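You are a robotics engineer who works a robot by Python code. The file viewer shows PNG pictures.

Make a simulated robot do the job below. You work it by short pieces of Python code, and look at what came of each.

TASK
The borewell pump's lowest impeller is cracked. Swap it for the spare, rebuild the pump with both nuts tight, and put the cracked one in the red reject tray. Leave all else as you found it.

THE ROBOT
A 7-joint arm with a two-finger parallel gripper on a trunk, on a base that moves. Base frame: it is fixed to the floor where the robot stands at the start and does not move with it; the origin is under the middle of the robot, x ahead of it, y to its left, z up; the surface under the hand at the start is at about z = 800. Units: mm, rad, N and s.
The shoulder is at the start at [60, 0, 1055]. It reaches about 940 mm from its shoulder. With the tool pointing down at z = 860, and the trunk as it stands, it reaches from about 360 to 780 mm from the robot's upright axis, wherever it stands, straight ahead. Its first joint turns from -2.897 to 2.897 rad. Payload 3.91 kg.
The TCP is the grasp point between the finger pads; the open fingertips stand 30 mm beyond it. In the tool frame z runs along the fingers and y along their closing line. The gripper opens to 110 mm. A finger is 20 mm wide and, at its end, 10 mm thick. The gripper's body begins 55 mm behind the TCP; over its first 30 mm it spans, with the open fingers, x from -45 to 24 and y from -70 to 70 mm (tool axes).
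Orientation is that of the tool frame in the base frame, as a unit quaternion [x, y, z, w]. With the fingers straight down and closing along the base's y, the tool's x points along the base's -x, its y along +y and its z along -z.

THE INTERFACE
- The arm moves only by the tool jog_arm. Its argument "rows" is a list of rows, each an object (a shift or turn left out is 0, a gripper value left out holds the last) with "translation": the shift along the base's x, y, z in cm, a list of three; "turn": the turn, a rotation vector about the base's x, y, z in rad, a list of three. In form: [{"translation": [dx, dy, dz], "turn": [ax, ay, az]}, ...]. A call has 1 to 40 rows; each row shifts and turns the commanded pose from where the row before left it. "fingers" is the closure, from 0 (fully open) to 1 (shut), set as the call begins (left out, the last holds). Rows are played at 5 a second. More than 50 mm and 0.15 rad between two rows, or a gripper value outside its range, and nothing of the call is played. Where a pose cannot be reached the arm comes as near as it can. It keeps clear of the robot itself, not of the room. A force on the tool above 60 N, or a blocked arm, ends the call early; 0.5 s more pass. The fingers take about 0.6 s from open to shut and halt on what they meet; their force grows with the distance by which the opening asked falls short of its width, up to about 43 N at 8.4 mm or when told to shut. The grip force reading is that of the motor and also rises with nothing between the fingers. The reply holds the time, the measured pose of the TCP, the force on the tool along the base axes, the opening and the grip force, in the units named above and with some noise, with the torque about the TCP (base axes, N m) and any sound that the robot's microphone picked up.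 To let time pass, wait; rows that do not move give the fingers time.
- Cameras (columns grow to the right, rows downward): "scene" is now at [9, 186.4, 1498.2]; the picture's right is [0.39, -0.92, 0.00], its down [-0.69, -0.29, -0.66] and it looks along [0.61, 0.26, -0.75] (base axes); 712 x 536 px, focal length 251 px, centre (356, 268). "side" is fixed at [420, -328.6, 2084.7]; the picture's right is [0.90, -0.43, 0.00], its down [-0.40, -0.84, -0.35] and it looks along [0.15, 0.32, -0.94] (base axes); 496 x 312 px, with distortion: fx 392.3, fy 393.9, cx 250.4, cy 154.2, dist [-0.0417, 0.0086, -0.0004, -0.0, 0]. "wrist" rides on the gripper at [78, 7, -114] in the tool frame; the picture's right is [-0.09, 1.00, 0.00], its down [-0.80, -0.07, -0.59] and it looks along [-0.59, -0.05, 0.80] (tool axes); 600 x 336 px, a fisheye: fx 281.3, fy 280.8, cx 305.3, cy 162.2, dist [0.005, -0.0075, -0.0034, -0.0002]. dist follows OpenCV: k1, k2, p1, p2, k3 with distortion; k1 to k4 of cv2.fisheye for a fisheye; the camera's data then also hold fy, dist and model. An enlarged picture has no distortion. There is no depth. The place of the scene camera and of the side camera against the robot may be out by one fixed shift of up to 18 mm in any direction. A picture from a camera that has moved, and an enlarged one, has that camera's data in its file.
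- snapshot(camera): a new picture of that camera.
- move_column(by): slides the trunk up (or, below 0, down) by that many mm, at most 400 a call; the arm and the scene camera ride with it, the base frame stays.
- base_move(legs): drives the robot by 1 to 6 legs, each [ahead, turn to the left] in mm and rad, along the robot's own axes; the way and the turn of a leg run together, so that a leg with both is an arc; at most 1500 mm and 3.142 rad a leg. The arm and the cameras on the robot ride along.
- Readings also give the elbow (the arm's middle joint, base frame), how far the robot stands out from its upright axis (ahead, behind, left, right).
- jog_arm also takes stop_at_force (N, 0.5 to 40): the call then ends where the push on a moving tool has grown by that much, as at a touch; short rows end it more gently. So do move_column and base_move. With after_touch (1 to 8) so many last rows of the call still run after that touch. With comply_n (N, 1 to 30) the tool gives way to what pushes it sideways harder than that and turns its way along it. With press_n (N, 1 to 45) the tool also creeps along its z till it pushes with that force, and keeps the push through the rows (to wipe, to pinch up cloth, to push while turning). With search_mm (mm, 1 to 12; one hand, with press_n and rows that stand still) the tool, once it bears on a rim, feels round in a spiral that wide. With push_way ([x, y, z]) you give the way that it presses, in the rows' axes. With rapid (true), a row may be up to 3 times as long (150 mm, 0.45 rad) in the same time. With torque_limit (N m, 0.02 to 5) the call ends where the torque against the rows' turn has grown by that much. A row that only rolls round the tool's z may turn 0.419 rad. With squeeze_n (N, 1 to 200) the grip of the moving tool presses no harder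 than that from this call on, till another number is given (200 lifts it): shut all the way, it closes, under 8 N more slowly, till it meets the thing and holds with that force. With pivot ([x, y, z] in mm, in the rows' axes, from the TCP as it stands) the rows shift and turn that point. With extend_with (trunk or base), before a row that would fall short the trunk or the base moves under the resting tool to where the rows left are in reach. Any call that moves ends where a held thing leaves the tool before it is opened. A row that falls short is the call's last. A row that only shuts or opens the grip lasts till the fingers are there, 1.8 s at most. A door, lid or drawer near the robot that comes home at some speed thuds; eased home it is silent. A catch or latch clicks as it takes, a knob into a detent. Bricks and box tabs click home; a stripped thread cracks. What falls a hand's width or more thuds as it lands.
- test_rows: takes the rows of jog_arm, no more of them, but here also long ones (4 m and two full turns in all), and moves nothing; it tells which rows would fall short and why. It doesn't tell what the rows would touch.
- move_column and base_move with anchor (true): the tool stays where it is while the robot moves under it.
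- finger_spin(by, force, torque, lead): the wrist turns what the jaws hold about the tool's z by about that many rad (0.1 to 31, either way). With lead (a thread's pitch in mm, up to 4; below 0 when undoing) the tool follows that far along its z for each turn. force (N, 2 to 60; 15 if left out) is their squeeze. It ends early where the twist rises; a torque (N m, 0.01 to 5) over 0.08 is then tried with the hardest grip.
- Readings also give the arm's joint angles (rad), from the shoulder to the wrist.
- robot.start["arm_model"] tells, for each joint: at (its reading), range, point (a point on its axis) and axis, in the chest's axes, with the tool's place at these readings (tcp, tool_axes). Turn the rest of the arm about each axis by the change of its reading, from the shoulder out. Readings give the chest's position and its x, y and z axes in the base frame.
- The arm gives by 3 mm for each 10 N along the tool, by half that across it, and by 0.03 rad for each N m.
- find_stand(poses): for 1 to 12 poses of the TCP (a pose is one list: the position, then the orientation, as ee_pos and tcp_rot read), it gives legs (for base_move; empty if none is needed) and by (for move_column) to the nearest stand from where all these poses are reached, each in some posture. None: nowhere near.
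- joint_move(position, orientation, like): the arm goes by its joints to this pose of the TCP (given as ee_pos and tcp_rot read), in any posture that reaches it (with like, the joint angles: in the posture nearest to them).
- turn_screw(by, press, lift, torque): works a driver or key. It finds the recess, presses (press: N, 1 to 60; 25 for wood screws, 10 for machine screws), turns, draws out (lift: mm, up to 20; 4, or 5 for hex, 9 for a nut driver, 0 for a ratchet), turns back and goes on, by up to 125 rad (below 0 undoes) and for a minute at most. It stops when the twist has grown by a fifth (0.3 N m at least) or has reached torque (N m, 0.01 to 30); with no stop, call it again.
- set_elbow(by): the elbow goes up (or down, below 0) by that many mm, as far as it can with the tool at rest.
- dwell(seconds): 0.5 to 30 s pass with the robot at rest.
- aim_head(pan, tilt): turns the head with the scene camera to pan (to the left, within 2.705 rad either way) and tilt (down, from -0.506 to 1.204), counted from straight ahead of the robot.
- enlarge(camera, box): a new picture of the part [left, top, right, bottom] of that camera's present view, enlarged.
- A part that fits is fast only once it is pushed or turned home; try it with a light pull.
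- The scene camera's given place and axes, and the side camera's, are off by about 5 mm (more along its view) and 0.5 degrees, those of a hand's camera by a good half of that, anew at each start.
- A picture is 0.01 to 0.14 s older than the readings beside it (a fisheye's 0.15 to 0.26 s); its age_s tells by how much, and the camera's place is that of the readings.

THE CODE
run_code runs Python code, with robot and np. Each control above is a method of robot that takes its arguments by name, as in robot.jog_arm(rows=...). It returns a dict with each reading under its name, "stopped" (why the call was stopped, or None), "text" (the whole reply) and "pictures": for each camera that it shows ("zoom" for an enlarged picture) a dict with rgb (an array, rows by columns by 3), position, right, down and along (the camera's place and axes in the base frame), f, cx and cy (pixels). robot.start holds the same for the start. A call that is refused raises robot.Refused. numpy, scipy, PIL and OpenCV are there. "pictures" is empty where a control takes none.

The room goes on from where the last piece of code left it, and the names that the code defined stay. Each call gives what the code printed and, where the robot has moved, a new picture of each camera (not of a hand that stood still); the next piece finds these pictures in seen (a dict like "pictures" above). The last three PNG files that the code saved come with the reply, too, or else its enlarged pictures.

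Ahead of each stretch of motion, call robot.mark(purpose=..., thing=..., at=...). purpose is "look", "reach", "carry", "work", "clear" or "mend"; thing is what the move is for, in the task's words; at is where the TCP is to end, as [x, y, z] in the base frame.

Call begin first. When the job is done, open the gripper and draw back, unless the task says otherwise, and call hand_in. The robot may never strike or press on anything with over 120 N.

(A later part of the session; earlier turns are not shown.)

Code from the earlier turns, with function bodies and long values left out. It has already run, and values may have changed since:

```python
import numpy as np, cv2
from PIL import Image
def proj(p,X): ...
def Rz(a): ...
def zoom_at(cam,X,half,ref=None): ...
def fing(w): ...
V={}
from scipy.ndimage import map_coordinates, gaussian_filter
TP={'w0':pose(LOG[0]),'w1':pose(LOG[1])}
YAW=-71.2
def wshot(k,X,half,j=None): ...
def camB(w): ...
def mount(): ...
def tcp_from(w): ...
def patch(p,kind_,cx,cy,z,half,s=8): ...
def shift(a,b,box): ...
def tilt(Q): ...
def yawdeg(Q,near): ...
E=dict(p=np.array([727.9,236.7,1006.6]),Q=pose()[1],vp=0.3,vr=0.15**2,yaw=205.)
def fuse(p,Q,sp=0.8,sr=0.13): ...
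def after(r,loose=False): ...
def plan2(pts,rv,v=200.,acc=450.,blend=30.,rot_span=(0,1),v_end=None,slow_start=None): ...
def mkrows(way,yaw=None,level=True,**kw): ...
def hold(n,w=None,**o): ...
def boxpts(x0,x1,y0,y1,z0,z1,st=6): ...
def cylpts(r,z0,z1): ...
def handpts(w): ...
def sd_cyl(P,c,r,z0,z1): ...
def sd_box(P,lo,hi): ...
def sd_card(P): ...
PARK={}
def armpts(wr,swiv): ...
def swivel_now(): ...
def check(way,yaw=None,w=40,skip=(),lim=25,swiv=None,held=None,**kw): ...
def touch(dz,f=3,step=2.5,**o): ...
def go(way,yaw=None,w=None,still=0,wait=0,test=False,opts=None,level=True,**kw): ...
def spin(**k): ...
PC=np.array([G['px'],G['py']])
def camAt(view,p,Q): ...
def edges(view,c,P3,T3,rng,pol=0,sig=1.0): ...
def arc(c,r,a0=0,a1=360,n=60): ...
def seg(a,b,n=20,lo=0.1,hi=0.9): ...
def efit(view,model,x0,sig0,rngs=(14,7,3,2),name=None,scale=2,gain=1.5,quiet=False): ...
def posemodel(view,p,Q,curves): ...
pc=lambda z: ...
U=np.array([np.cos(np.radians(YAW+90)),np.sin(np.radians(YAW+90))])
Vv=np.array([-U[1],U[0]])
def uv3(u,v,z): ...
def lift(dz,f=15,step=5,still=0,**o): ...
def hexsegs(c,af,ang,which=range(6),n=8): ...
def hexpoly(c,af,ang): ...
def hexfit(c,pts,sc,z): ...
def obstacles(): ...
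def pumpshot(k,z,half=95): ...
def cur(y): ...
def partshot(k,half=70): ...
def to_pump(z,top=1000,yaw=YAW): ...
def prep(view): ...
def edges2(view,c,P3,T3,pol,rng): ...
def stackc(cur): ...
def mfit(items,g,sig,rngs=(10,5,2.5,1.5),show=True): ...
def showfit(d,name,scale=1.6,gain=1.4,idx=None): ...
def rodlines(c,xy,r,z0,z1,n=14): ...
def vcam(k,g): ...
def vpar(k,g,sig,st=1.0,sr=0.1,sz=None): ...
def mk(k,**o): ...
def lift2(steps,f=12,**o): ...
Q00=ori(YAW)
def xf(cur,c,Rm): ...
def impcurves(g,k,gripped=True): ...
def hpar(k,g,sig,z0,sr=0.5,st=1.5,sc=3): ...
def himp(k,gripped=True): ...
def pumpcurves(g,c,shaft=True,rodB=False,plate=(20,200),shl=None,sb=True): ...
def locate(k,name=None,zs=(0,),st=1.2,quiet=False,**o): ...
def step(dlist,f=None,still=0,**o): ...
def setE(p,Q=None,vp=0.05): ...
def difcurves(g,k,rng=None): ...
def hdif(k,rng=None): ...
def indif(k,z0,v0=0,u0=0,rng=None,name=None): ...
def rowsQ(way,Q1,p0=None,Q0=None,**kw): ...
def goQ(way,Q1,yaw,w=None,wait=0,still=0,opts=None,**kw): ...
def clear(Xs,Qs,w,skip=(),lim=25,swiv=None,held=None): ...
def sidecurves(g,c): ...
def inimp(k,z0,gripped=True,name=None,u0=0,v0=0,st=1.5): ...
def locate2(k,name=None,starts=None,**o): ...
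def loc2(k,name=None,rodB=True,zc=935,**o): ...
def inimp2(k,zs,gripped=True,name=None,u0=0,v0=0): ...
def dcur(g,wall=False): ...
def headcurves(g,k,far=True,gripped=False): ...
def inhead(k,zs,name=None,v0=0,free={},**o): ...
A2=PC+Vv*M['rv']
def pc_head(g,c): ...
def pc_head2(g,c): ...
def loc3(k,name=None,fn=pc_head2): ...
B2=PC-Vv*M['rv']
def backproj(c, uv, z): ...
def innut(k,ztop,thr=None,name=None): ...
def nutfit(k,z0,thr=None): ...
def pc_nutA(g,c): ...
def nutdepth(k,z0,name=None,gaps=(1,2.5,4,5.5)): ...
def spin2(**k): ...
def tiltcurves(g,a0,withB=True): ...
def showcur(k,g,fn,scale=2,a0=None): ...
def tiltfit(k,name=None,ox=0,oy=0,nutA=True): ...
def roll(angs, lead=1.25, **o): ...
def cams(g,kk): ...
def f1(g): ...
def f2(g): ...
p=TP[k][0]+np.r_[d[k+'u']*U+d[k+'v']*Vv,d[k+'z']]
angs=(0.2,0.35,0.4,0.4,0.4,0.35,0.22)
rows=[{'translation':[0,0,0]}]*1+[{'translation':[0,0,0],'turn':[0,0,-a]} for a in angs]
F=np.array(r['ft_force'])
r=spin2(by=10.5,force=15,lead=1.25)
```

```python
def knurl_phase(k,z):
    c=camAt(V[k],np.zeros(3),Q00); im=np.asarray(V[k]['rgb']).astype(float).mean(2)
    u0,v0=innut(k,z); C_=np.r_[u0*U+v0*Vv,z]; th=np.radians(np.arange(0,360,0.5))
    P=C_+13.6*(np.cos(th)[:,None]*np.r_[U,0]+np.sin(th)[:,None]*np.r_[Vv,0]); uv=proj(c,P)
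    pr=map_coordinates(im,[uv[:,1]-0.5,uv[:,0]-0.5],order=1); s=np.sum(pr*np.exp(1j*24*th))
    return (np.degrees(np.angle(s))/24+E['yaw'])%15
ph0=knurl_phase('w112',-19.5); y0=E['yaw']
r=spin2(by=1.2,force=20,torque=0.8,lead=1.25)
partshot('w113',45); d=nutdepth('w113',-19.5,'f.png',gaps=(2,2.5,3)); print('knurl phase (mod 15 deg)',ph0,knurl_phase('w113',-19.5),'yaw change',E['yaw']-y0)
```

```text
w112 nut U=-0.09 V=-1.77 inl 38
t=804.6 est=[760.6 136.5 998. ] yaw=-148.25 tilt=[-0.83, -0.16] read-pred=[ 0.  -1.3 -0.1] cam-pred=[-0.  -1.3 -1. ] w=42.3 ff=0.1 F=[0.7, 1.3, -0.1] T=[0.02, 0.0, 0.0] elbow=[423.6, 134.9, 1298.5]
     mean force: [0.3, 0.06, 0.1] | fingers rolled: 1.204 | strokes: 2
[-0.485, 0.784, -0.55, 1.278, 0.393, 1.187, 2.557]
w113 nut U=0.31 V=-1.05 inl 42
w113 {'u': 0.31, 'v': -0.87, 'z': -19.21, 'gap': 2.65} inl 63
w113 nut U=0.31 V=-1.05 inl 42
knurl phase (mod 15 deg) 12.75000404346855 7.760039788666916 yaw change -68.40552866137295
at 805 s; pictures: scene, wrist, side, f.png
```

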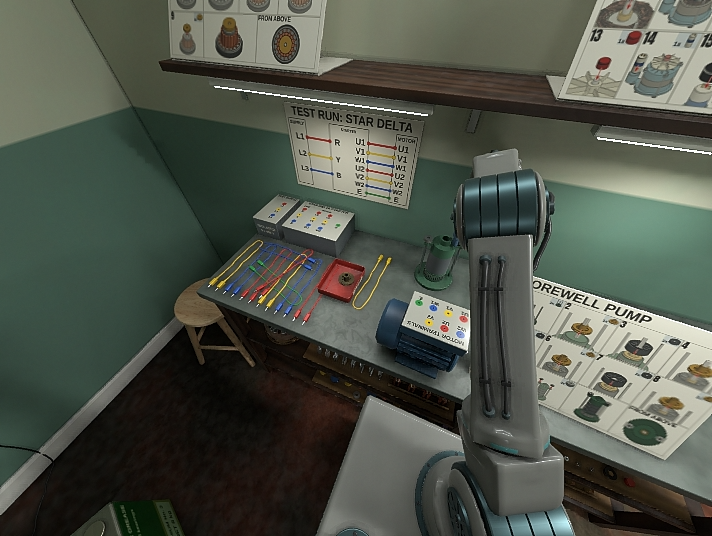

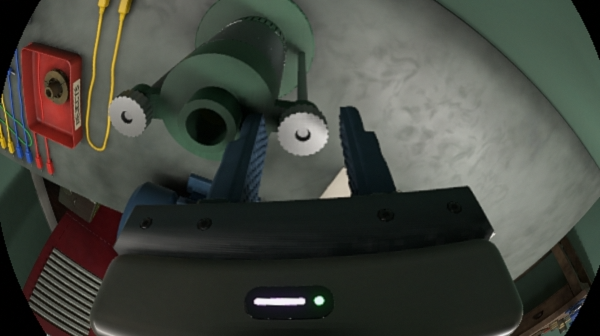

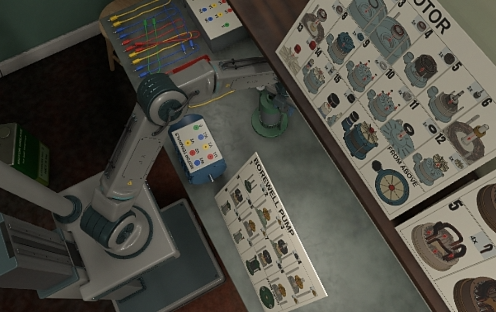

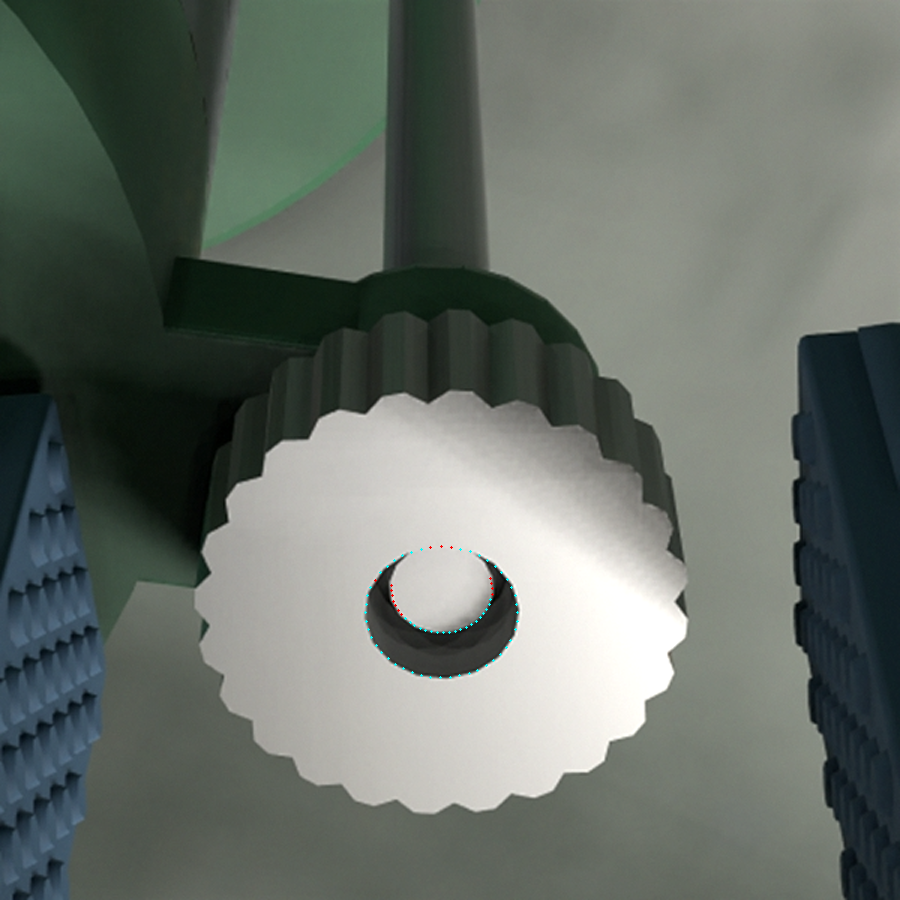

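```python
def gap2(k,z0,show=None):
    c=camAt(V[k],np.zeros(3),Q00); best=None; u0,v0=innut(k,z0)
    for gp in (1.5,2,2.5,3,3.5,4):
        g=dict(u=u0,v=v0,gap=gp); sig=dict(u=1,v=1,gap=1)
        fn=lambda g:(c,[arc(np.r_[g['u']*U+g['v']*Vv,z0],4.31,YAW-120,YAW+120,48),arc(np.r_[g['u']*U+g['v']*Vv,z0-g['gap']],2.93,YAW-60,YAW+60,30)])
        d=mfit([(V[k],fn)],g,sig,rngs=(4,3,2),show=False); n=int(d['_pts'][0][2].sum())
        if best is None or n>best[0]: best=(n,d)
    n,d=best; print('   ',k,'gap %.2f'%d['gap'],n); return d
for k,z in (('w99',-18.8),('w100',-18.2),('w103',-18.9),('w111',-19.8),('w112',-19.5),('w113',-19.3),('w7',-19.3),('w3b',-18.5)): gap2(k,z)
def crop(k,z,n=110):
    c=camAt(V[k],np.zeros(3),Q00); u0,v0=innut(k,z); q=proj(c,np.r_[u0*U+v0*Vv,z])[0].astype(int); s=int(n*c['f']/V['w113']['f']/1.5)
    return cv2.resize(np.asarray(V[k]['rgb']).astype(np.uint8)[q[1]-s:q[1]+s,q[0]-s:q[0]+s],(500,500),interpolation=cv2.INTER_CUBIC)
Image.fromarray(np.hstack([crop('w7',-19.3),crop('w112',-19.5),crop('w113',-19.3)])).save('a.png')
```

```text
w99 nut U=-0.23 V=-0.39 inl 43
    w99 gap 4.16 73
w100 nut U=-0.35 V=-1.29 inl 40
    w100 gap 1.83 65
w103 nut U=-0.04 V=-0.87 inl 42
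    w103 gap 2.26 77
w111 nut U=-0.27 V=-0.03 inl 30
    w111 gap 3.90 62
w112 nut U=-0.09 V=-1.77 inl 38
    w112 gap 2.71 77
w113 nut U=0.32 V=-0.92 inl 45
    w113 gap 2.73 73
w7 nut U=-0.56 V=0.18 inl 38
    w7 gap 2.49 73
w3b nut U=0.05 V=-1.89 inl 43
    w3b gap 3.90 75
w7 nut U=-0.56 V=0.18 inl 38
w112 nut U=-0.09 V=-1.77 inl 38
w113 nut U=0.32 V=-0.92 inl 45
at 805 s; pictures: a.png
```

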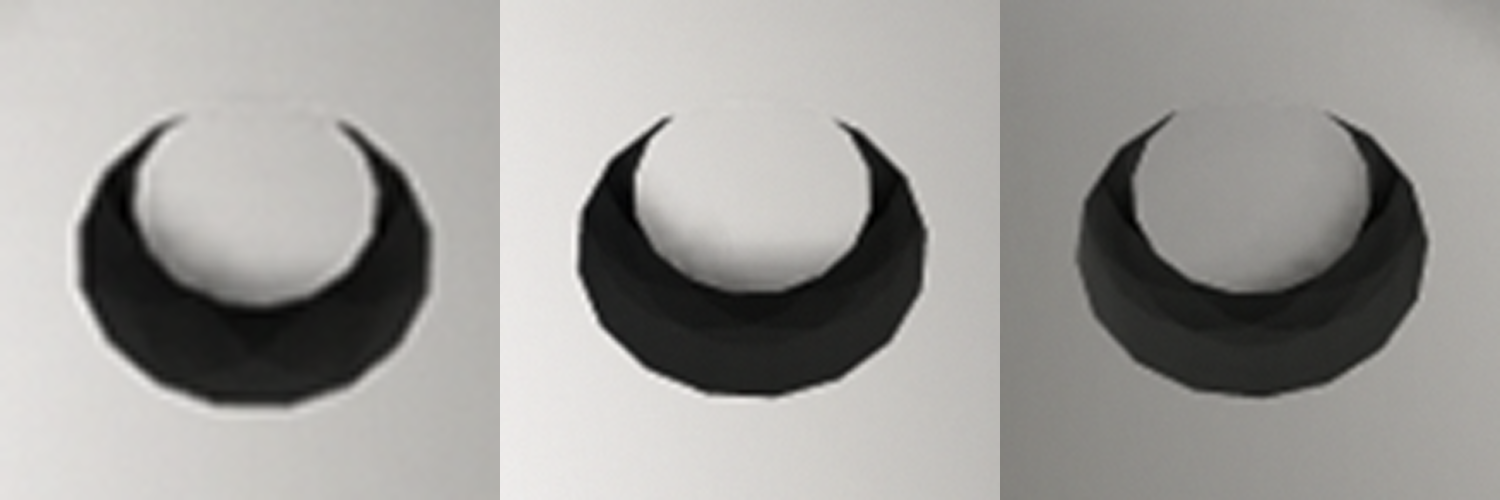

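```python
dv=E['Q'].apply([-0.5,0.3,0])
angs=(0.25,0.4,0.4,0.3,0.1)
rows=[{'translation':[float(a) for a in dv/10/len(angs)],'turn':[0,0,a]} for a in angs]
r=robot.jog_arm(rows=rows,fingers=fing(38),squeeze_n=200); E['p']=E['p']+dv; E['Q']=Rz(sum(angs))*E['Q']; E['yaw']+=np.degrees(sum(angs)); E['vp']+=0.3; after(r)
r=hold(3,w=0)
partshot('w114',45); gap2('w114',-19.3); ph0=knurl_phase('w114',-19.3); y0=E['yaw']
r=roll([-0.04]*16,torque_limit=0.9,still=2)
partshot('w115',45); gap2('w115',-19.3); print('knurl phase',ph0,knurl_phase('w115',-19.3),'yaw change',E['yaw']-y0)
```

```text
t=806.1 est=[761.1 136.  997.5] yaw=-65.15 tilt=[0.08, -0.81] read-pred=[ 1.  -0.7 -0.7] cam-pred=[ 1.3  0.7 -0.8] w=38.0 ff=0.1 F=[-0.4, 0.3, -0.4] T=[0.0, 0.03, 0.02] elbow=[427.5, 92.5, 1316.9]
t=807.0 est=[761.1 135.9 997.5] yaw=-65.15 tilt=[0.09, -0.79] read-pred=[-0.2 -0.8 -0. ] cam-pred=[ 0.3  0.6 -0.2] w=26.7 ff=43.0 F=[-1.4, -0.7, 1.1] T=[-0.02, 0.01, 0.01] elbow=[428.5, 91.8, 1315.5]
     mean force: [-0.73, -0.1, -0.07]
w114 nut U=0.04 V=-1.36 inl 43
    w114 gap 2.69 76
w114 nut U=0.04 V=-1.36 inl 43
t=811.5 est=[761.3 135.4 997.5] yaw=-101.40 tilt=[-0.4, -0.48] read-pred=[-0.1 -1.1  0.4] cam-pred=[ 0.9 -0.7  0.1] w=26.7 ff=43.2 F=[0.2, 0.5, 1.6] T=[-0.03, 0.04, 0.38] elbow=[426.0, 113.0, 1311.6]
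     mean force: [0.15, -0.19, 0.38]
rolled -36.3 deg [-0.38, 0.747, -0.367, 1.283, 0.264, 1.154, 1.812]
w115 nut U=0.04 V=-0.64 inl 41
    w115 gap 2.67 76
w115 nut U=0.04 V=-0.64 inl 41
knurl phase 7.786203915061606 7.05964445311912 yaw change -36.25268960983314
at 812 s; pictures: scene, wrist, side, 803_zoom.png, 807_zoom.png
```

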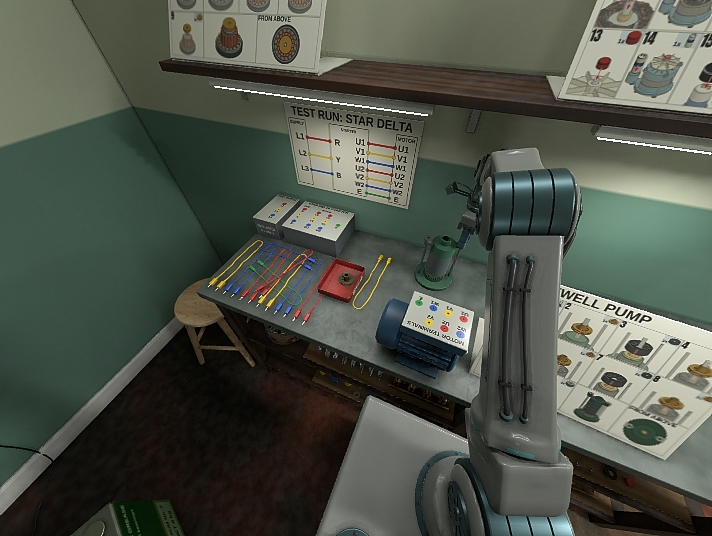

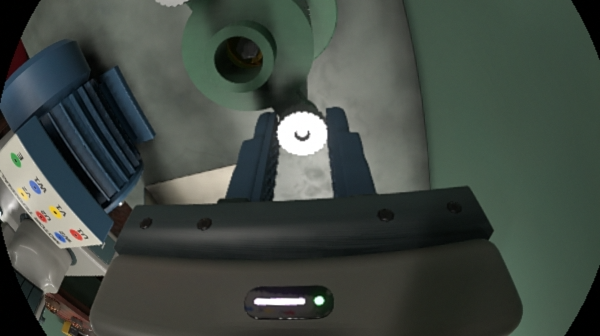

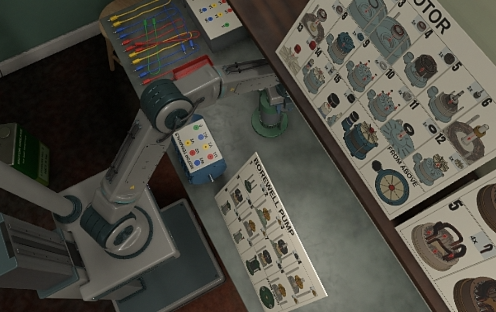

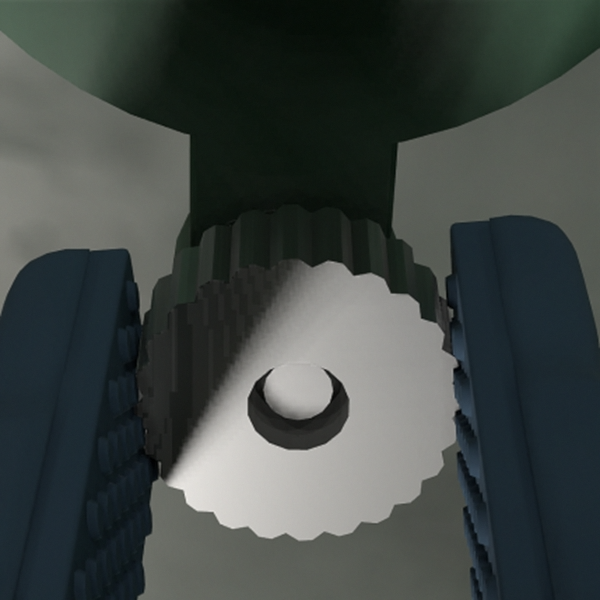

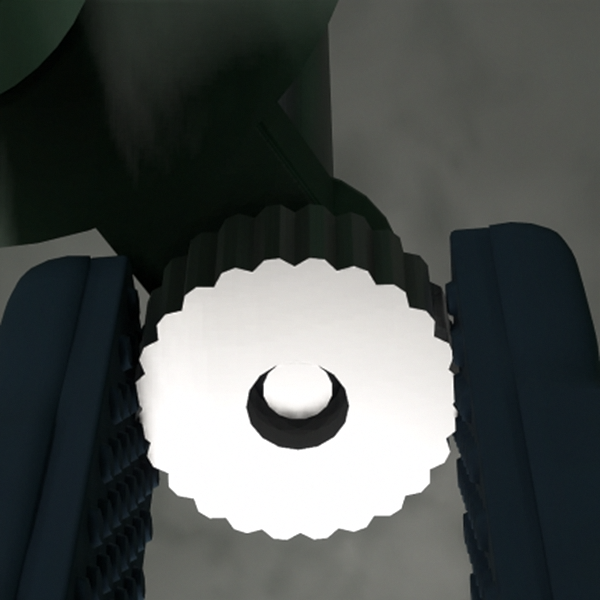

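```python
PARK.pop('nutAon',None); PARK['nutBon']=(tuple(B2),14,178)
robot.mark(purpose='clear',thing='right nut',at=[float(a) for a in np.r_[B2,1020]])
r=go([np.r_[B2,1020]],E['yaw'],w=38,wait=3,v=100,slow_start=(10,50))
if not r['stopped']:
    robot.mark(purpose='reach',thing='left nut',at=[float(a) for a in np.r_[A2,998.3]])
    way=[uv3(0,0,1023),np.r_[A2,1022],np.r_[A2,998.3]]
    kw=dict(blend=[30,8],v=130,rot_span=(0,0.75),v_end=(18,45))
    check(way,-20,38,lim=30,**kw)
    r=go(way,-20,still=2,**kw)
    partshot('w116',45); d=gap2('w116',-19.0); print(d['u'],d['v'],knurl_phase('w116',-19.0))
    V['c116']=zoom_at('scene',[PC[0],PC[1],920],48)
    Image.fromarray(np.clip(np.asarray(V['c116']['rgb'])*1.4,0,255).astype(np.uint8)).resize((1424,1072),Image.BICUBIC).save('a.png')
    Image.fromarray(np.clip(np.asarray(V['c2']['rgb'])*1.4,0,255).astype(np.uint8)).resize((1424,1072),Image.BICUBIC).save('b.png')
    Image.fromarray(np.clip(np.asarray(V['w2']['rgb'])*1.4,0,255).astype(np.uint8)).resize((1000,1000),Image.BICUBIC).save('c.png')
```

```text
t=813.4 est=[ 761.6  136.1 1020. ] yaw=-101.72 tilt=[0.02, -0.06] read-pred=[-0.4  0.4  0.5] cam-pred=[ 0.4 -0.4 -0.3] w=37.7 ff=0.1 F=[-0.4, -0.4, -1.7] T=[0.01, -0.01, 0.01] elbow=[419.9, 106.0, 1316.6]
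swivel 14 finger-stack 4 at [728, 236, 998]; finger-spout 9 at [728, 236, 1005]; finger-nutBon 11 at [759, 144, 1021]; finger-rodA 15 at [728, 236, 1005]; finger-rodB 17 at [759, 144, 1021]; finger-shaft 22 at [728, 236, 998]; arm-shelf 28 at [762, 136, 1020]
t=816.9 est=[727.7 235.4 998.2] yaw=-20.13 tilt=[0.01, 0.07] read-pred=[-0.3 -0.1 -0.1] cam-pred=[ 0.1 -0.7 -0.6] w=37.7 ff=0.0 F=[-0.1, -0.2, 0.1] T=[-0.01, 0.0, -0.02] elbow=[415.1, 113.6, 1316.0]
     mean force: [0.31, 0.11, -0.14]
w116 nut U=1.10 V=-0.91 inl 37
    w116 gap 2.45 66
w116 nut U=1.10 V=-0.91 inl 37
1.0994657871608624 -0.8926095284212353 13.316607279144002
at 817 s; pictures: scene, wrist, side, a.png, b.png, c.png
```

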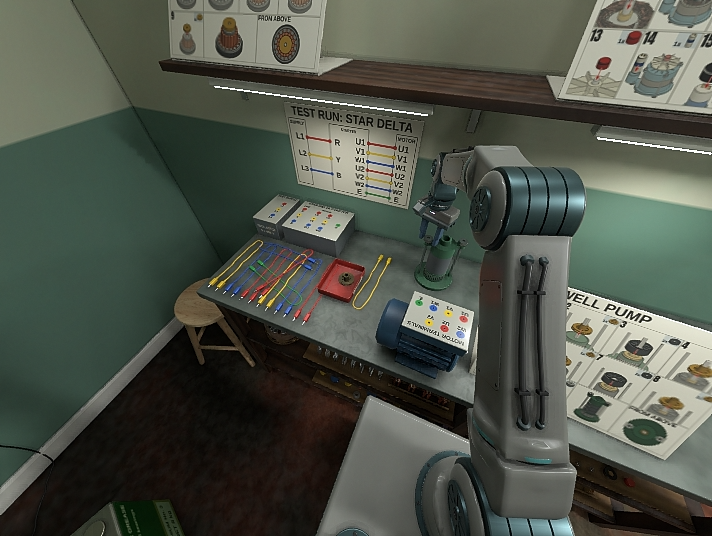

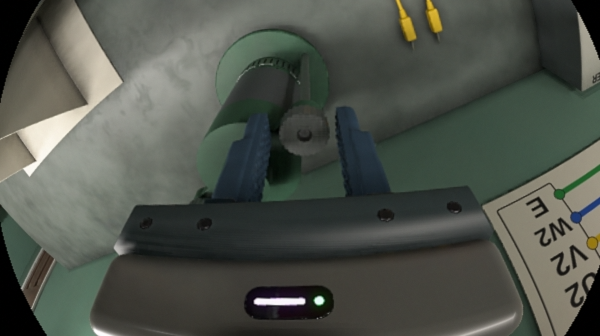

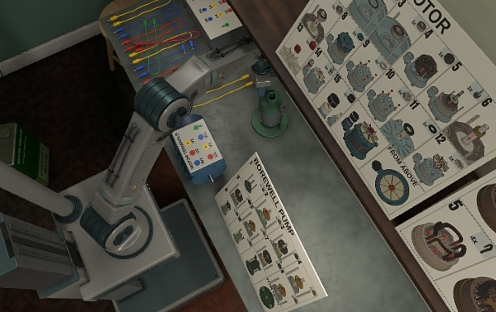

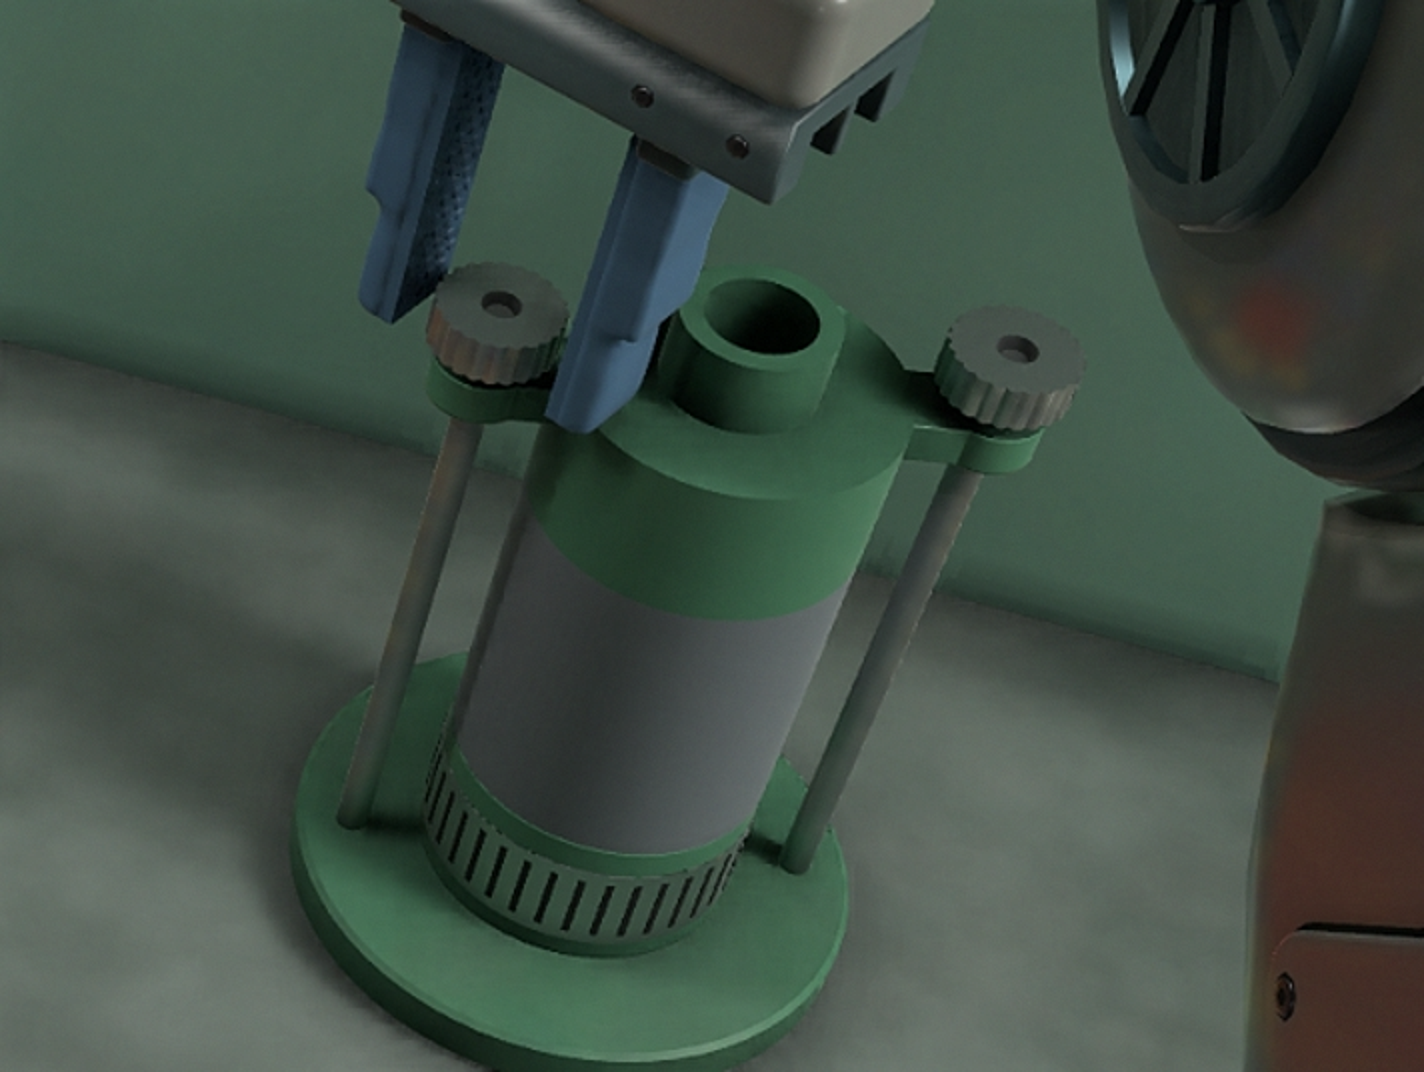

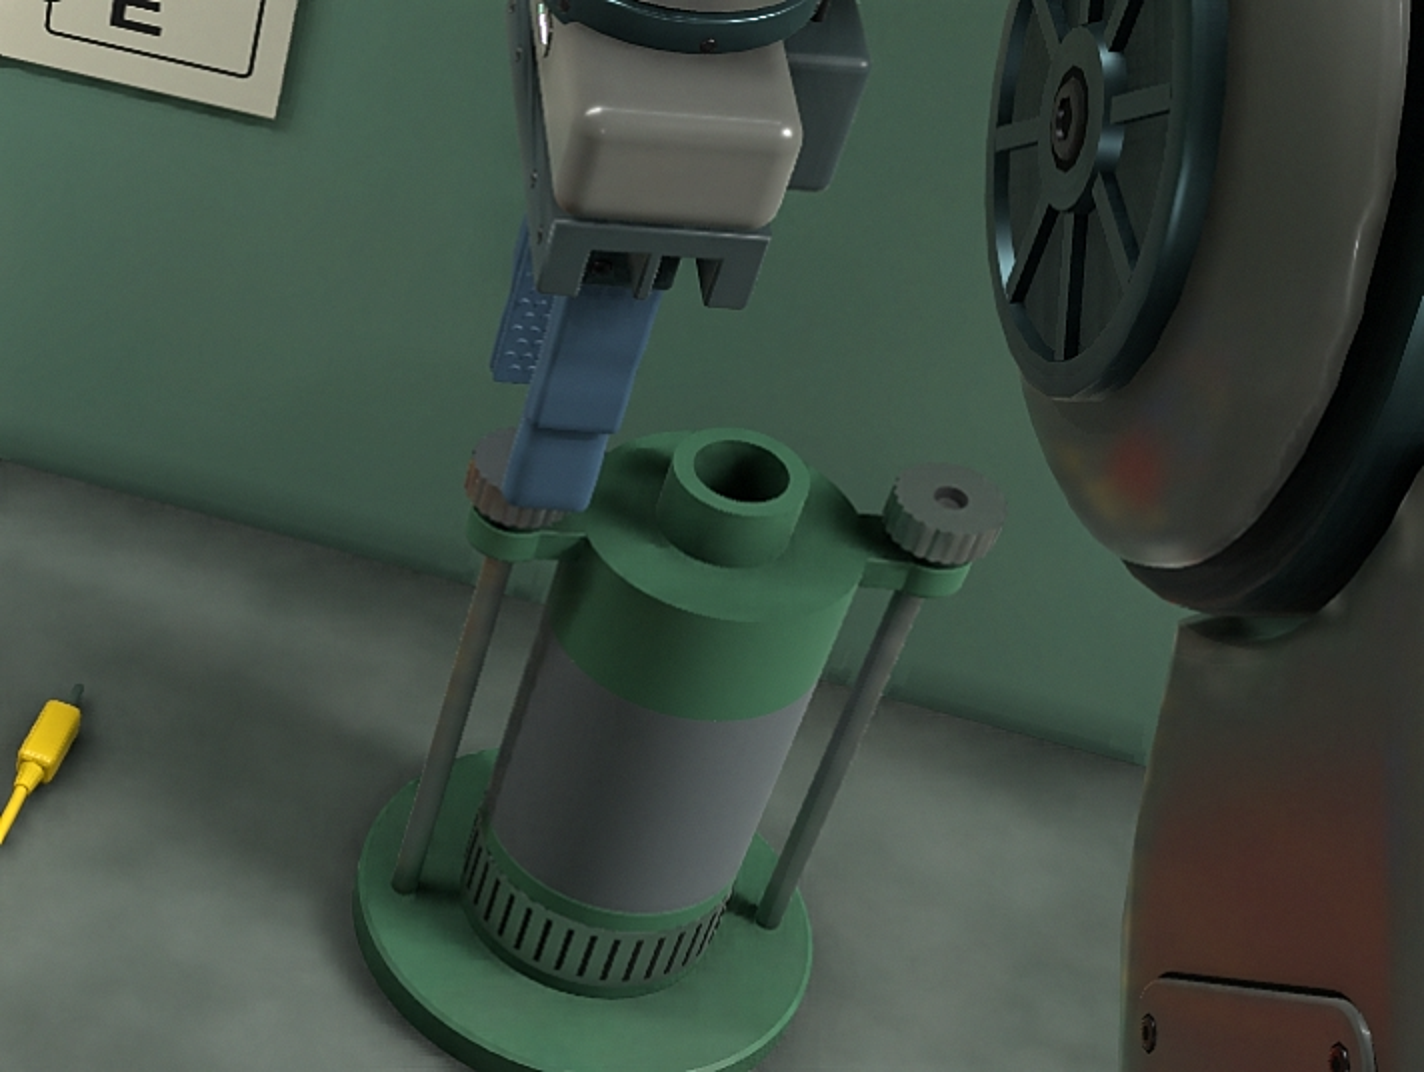

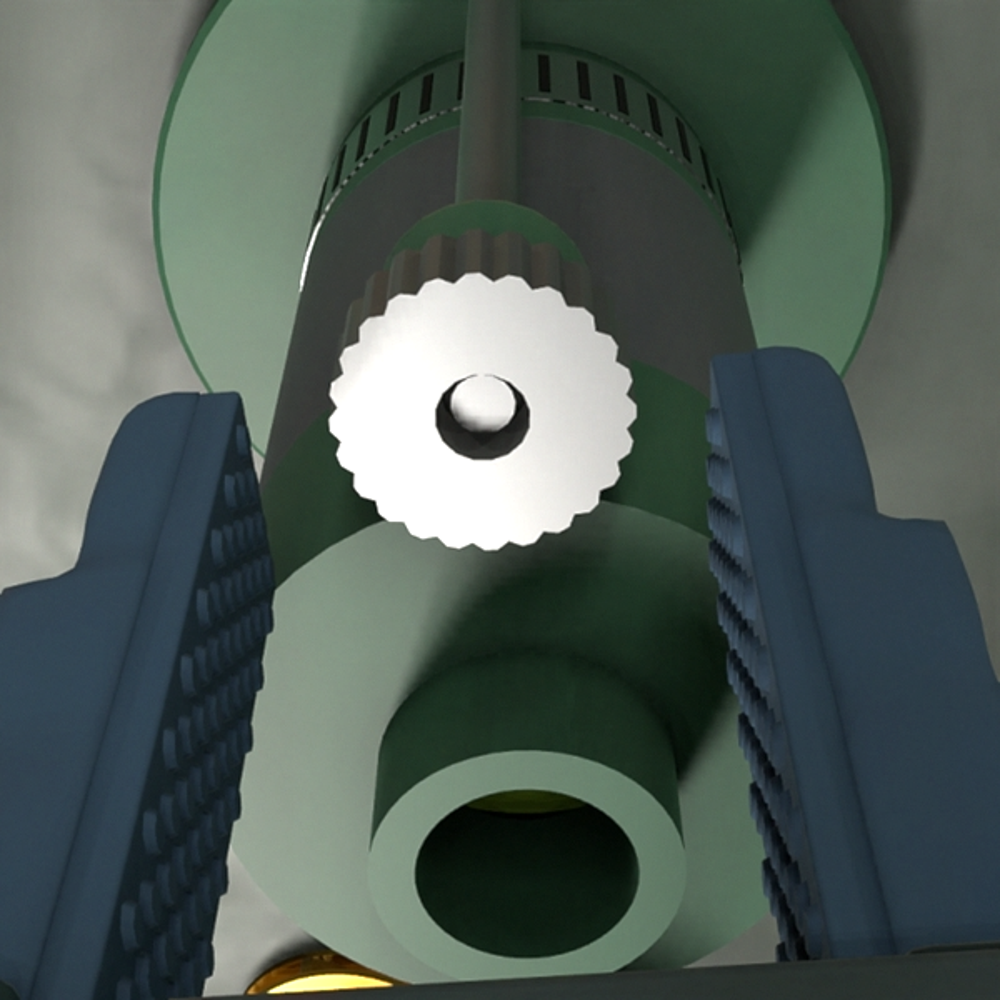

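```python
print(TP['w2'][0],V['w2']['f'],V['w7']['f'],V['w112']['f'],V['w116']['f'])
x=nutfit('w2',-41.5); gap2('w2',x[2])
x=nutfit('w7',-19.3); gap2('w7',x[2])
def lowres(k,k2,f):
    v=dict(V[k]); s=f/v['f']; im=np.asarray(v['rgb']).astype(np.uint8); n=int(round(im.shape[0]*s)); s=n/im.shape[0]
    v['rgb']=cv2.GaussianBlur(cv2.resize(im,(n,n),interpolation=cv2.INTER_AREA),(0,0),0.55); v['f']=V[k]['f']*s; v['cx']=V[k]['cx']*s; v['cy']=V[k]['cy']*s
    for a in list(v):
        if a.startswith('_'): v.pop(a)
    V[k2]=v
lowres('w112','w112l',V['w7']['f']); gap2('w112l',-19.5)
for i in range(3):
    partshot('w117',[45,35,55][i]); gap2('w117',-19.0)
showfit(gap2('w117',-19.0),'f.png',2,2.2)
```

```text
[ 728.2  236.1 1019.1] 1127.9 928.6 1802.5 1797.5
w2 nut U=-0.25 V=-0.59 inl 43
w2 U,V,Ztop [-0.23, -0.42, -41.07] n 360 119 mean res -0.001 -0.037
w2 nut U=-0.22 V=-0.36 inl 43
    w2 gap 2.66 66
w7 nut U=-0.56 V=0.18 inl 38
w7 U,V,Ztop [-0.56, -0.09, -19.6] n 360 111 mean res -0.001 -0.042
w7 nut U=-0.58 V=-0.01 inl 40
    w7 gap 2.49 75
w112l nut U=-0.09 V=-1.74 inl 40
    w112l gap 2.69 77
w117 nut U=1.10 V=-0.91 inl 38
    w117 gap 2.45 64
w117 nut U=1.11 V=-0.95 inl 39
    w117 gap 2.45 67
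w117 nut U=1.11 V=-0.95 inl 38
    w117 gap 2.42 63
w117 nut U=1.11 V=-0.95 inl 38
    w117 gap 2.42 63
at 817 s; pictures: f.png
```

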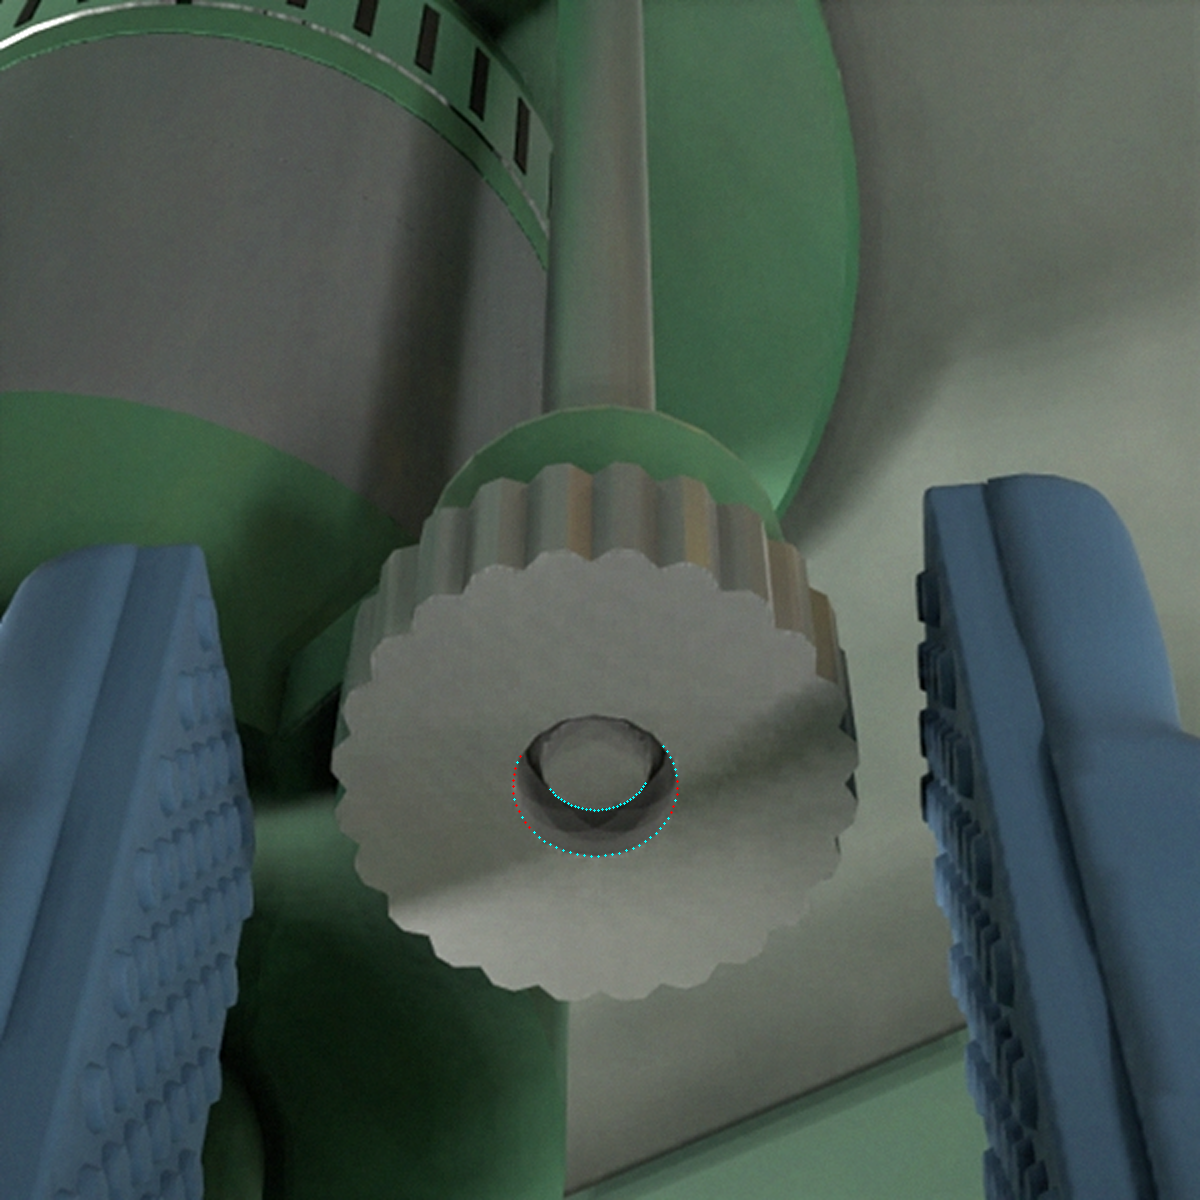

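```python
robot.mark(purpose='work',thing='left nut',at=[float(a) for a in E['p']])
dv=E['Q'].apply([-0.3,1.05,0])
r=robot.jog_arm(rows=[{'translation':[float(a) for a in dv/10]}]+[{'translation':[0,0,0]}]*3,fingers=1.0); E['p']=E['p']+dv; after(r)
partshot('w118',45); gap2('w118',-19.0); ph0=knurl_phase('w118',-19.0); y0=E['yaw']
r=roll([-0.05]*14,lead=0,torque_limit=0.9,still=2)
partshot('w119',45); gap2('w119',-19.0); print('knurl phase',ph0,knurl_phase('w119',-19.0),'yaw change',E['yaw']-y0)
```

```text
t=817.8 est=[728.1 236.3 998.1] yaw=-20.17 tilt=[0.02, 0.09] read-pred=[-0.6  0.2  0.8] cam-pred=[-1.3 -0.4 -1.5] w=26.9 ff=43.0 F=[-0.9, 0.0, 0.0] T=[0.01, -0.01, 0.01] elbow=[417.6, 114.6, 1319.1]
     mean force: [-0.01, -0.39, 0.77]
w118 nut U=0.05 V=-0.64 inl 34
    w118 gap 2.49 56
w118 nut U=0.05 V=-0.64 inl 34
t=821.6 est=[727.9 236.5 997.9] yaw=-60.14 tilt=[0.11, 0.01] read-pred=[-0.3  0.2  0.8] cam-pred=[-0.7  0.8 -1.5] w=26.9 ff=43.0 F=[-2.0, -1.1, -2.6] T=[0.0, -0.12, 0.19] elbow=[410.6, 132.6, 1312.3]
     mean force: [-1.45, -0.95, -0.17]
rolled -40.0 deg [-0.457, 0.724, -0.204, 1.292, 0.15, 1.141, 1.337]
w119 nut U=0.05 V=-0.63 inl 42
    w119 gap 2.29 77
w119 nut U=0.05 V=-0.63 inl 42
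knurl phase 13.483499216792822 3.6354263565621423 yaw change -39.96381960710889
at 822 s; pictures: scene, wrist, side, 827_zoom.png, 831_zoom.png
```

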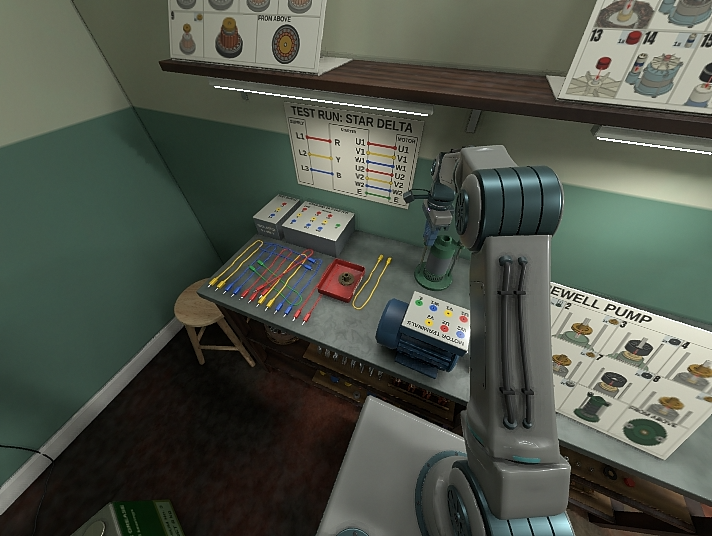

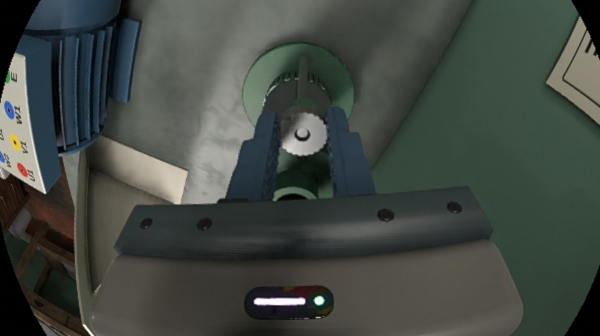

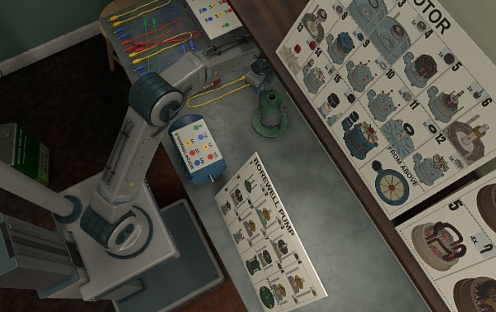

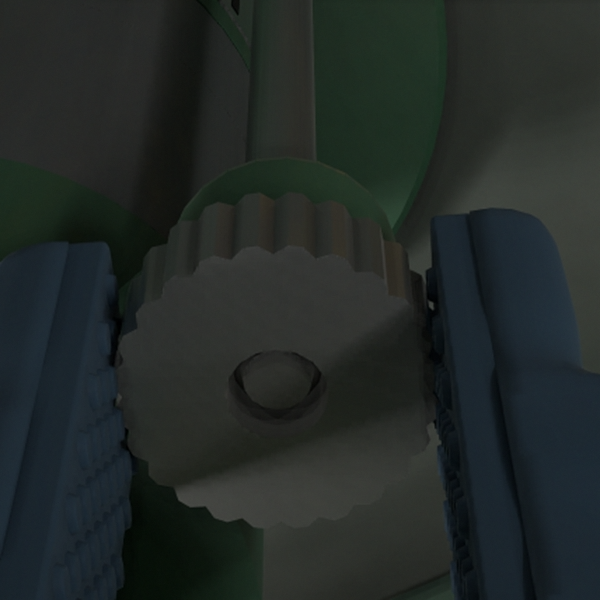

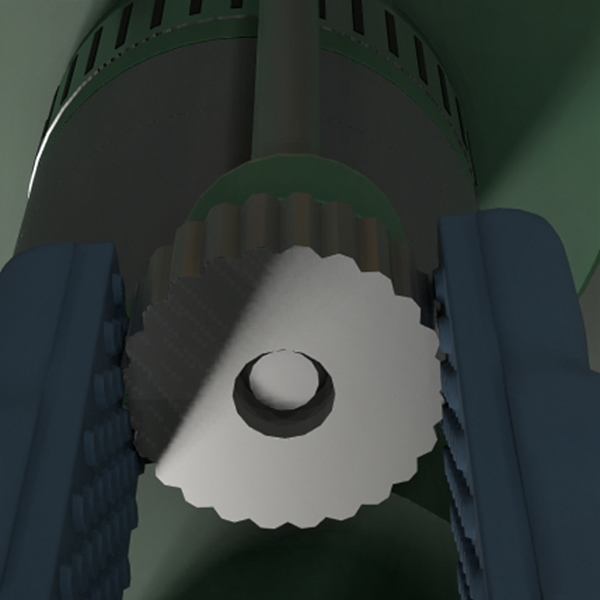

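```python
ph0=knurl_phase('w119',-19.0); y0=E['yaw']
r=roll([-0.05]*14,lead=1.25,torque_limit=0.7,still=2)
partshot('w120',45); gap2('w120',-19.0); ph1=knurl_phase('w120',-19.0); print('knurl phase',ph0,ph1,'yaw change',E['yaw']-y0,'slip mod 15',(ph1-ph0-(E['yaw']-y0))%15)
V['c120']=zoom_at('scene',[PC[0],PC[1],920],48)
```

```text
w119 nut U=0.05 V=-0.63 inl 42
t=824.9 est=[728.  236.9 997.8] yaw=-99.91 tilt=[0.28, -0.09] read-pred=[0.7 1.2 0. ] cam-pred=[-0.2  0.2  0.2] w=26.4 ff=43.0 F=[1.0, 0.9, 0.0] T=[0.04, -0.01, 0.23] elbow=[404.5, 154.0, 1313.4]
     mean force: [1.59, 0.14, -0.07]
rolled -39.8 deg [-0.546, 0.738, -0.354, 1.293, 0.265, 1.152, 1.958]
w120 nut U=0.10 V=-0.66 inl 31
    w120 gap 2.15 65
w120 nut U=0.10 V=-0.66 inl 31
knurl phase 3.6354263565621423 13.480292299930312 yaw change -39.766831058306295 slip mod 15 4.6116970016744645
at 825 s; pictures: scene, wrist, side, 836_zoom.png, 838_zoom.png
```

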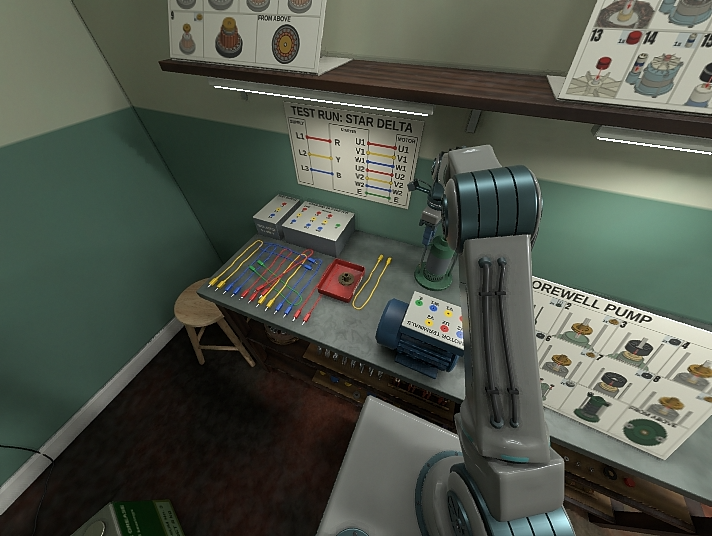

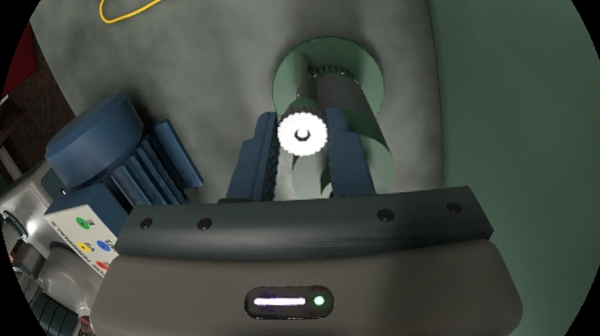

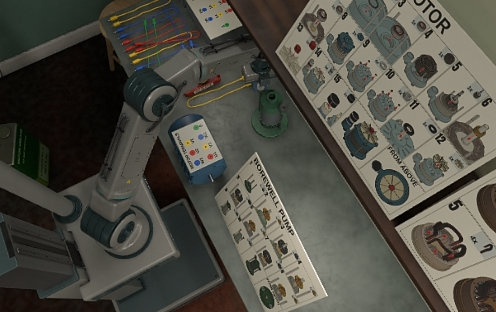

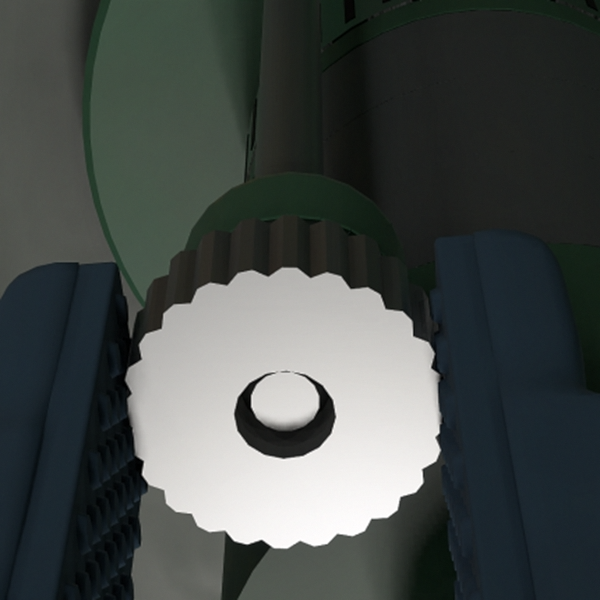

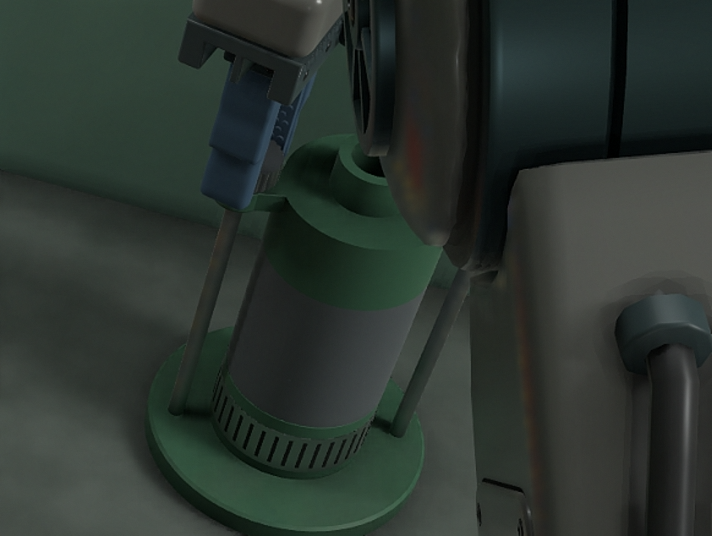

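```python
ph0=ph1; y0=E['yaw']
r=roll([-0.05]*11,lead=0,torque_limit=0.7)
T1=r['ft_torque']
partshot('w121',45); gap2('w121',-19.0); ph1=knurl_phase('w121',-19.0); print('knurl phase',ph0,ph1,'yaw change',E['yaw']-y0,'slip mod 15',(ph1-ph0-(E['yaw']-y0))%15)
```

```text
t=827.5 est=[728.6 237.3 997.7] yaw=-131.13 tilt=[0.22, -0.2] read-pred=[1.1 1.  0.2] cam-pred=[ 0.8  0.3 -0.5] w=26.6 ff=43.1 F=[2.6, -0.2, 0.2] T=[-0.03, -0.03, 0.45] elbow=[397.4, 167.0, 1308.5]
rolled -31.2 deg [-0.614, 0.757, -0.475, 1.292, 0.351, 1.168, 2.45]
w121 nut U=0.18 V=-0.90 inl 29
    w121 gap 2.16 65
w121 nut U=0.18 V=-0.90 inl 29
knurl phase 13.480292299930312 1.442518093704308 yaw change -31.228522284843848 slip mod 15 4.190748078617844
at 827 s; pictures: scene, wrist, side, 843_zoom.png
```

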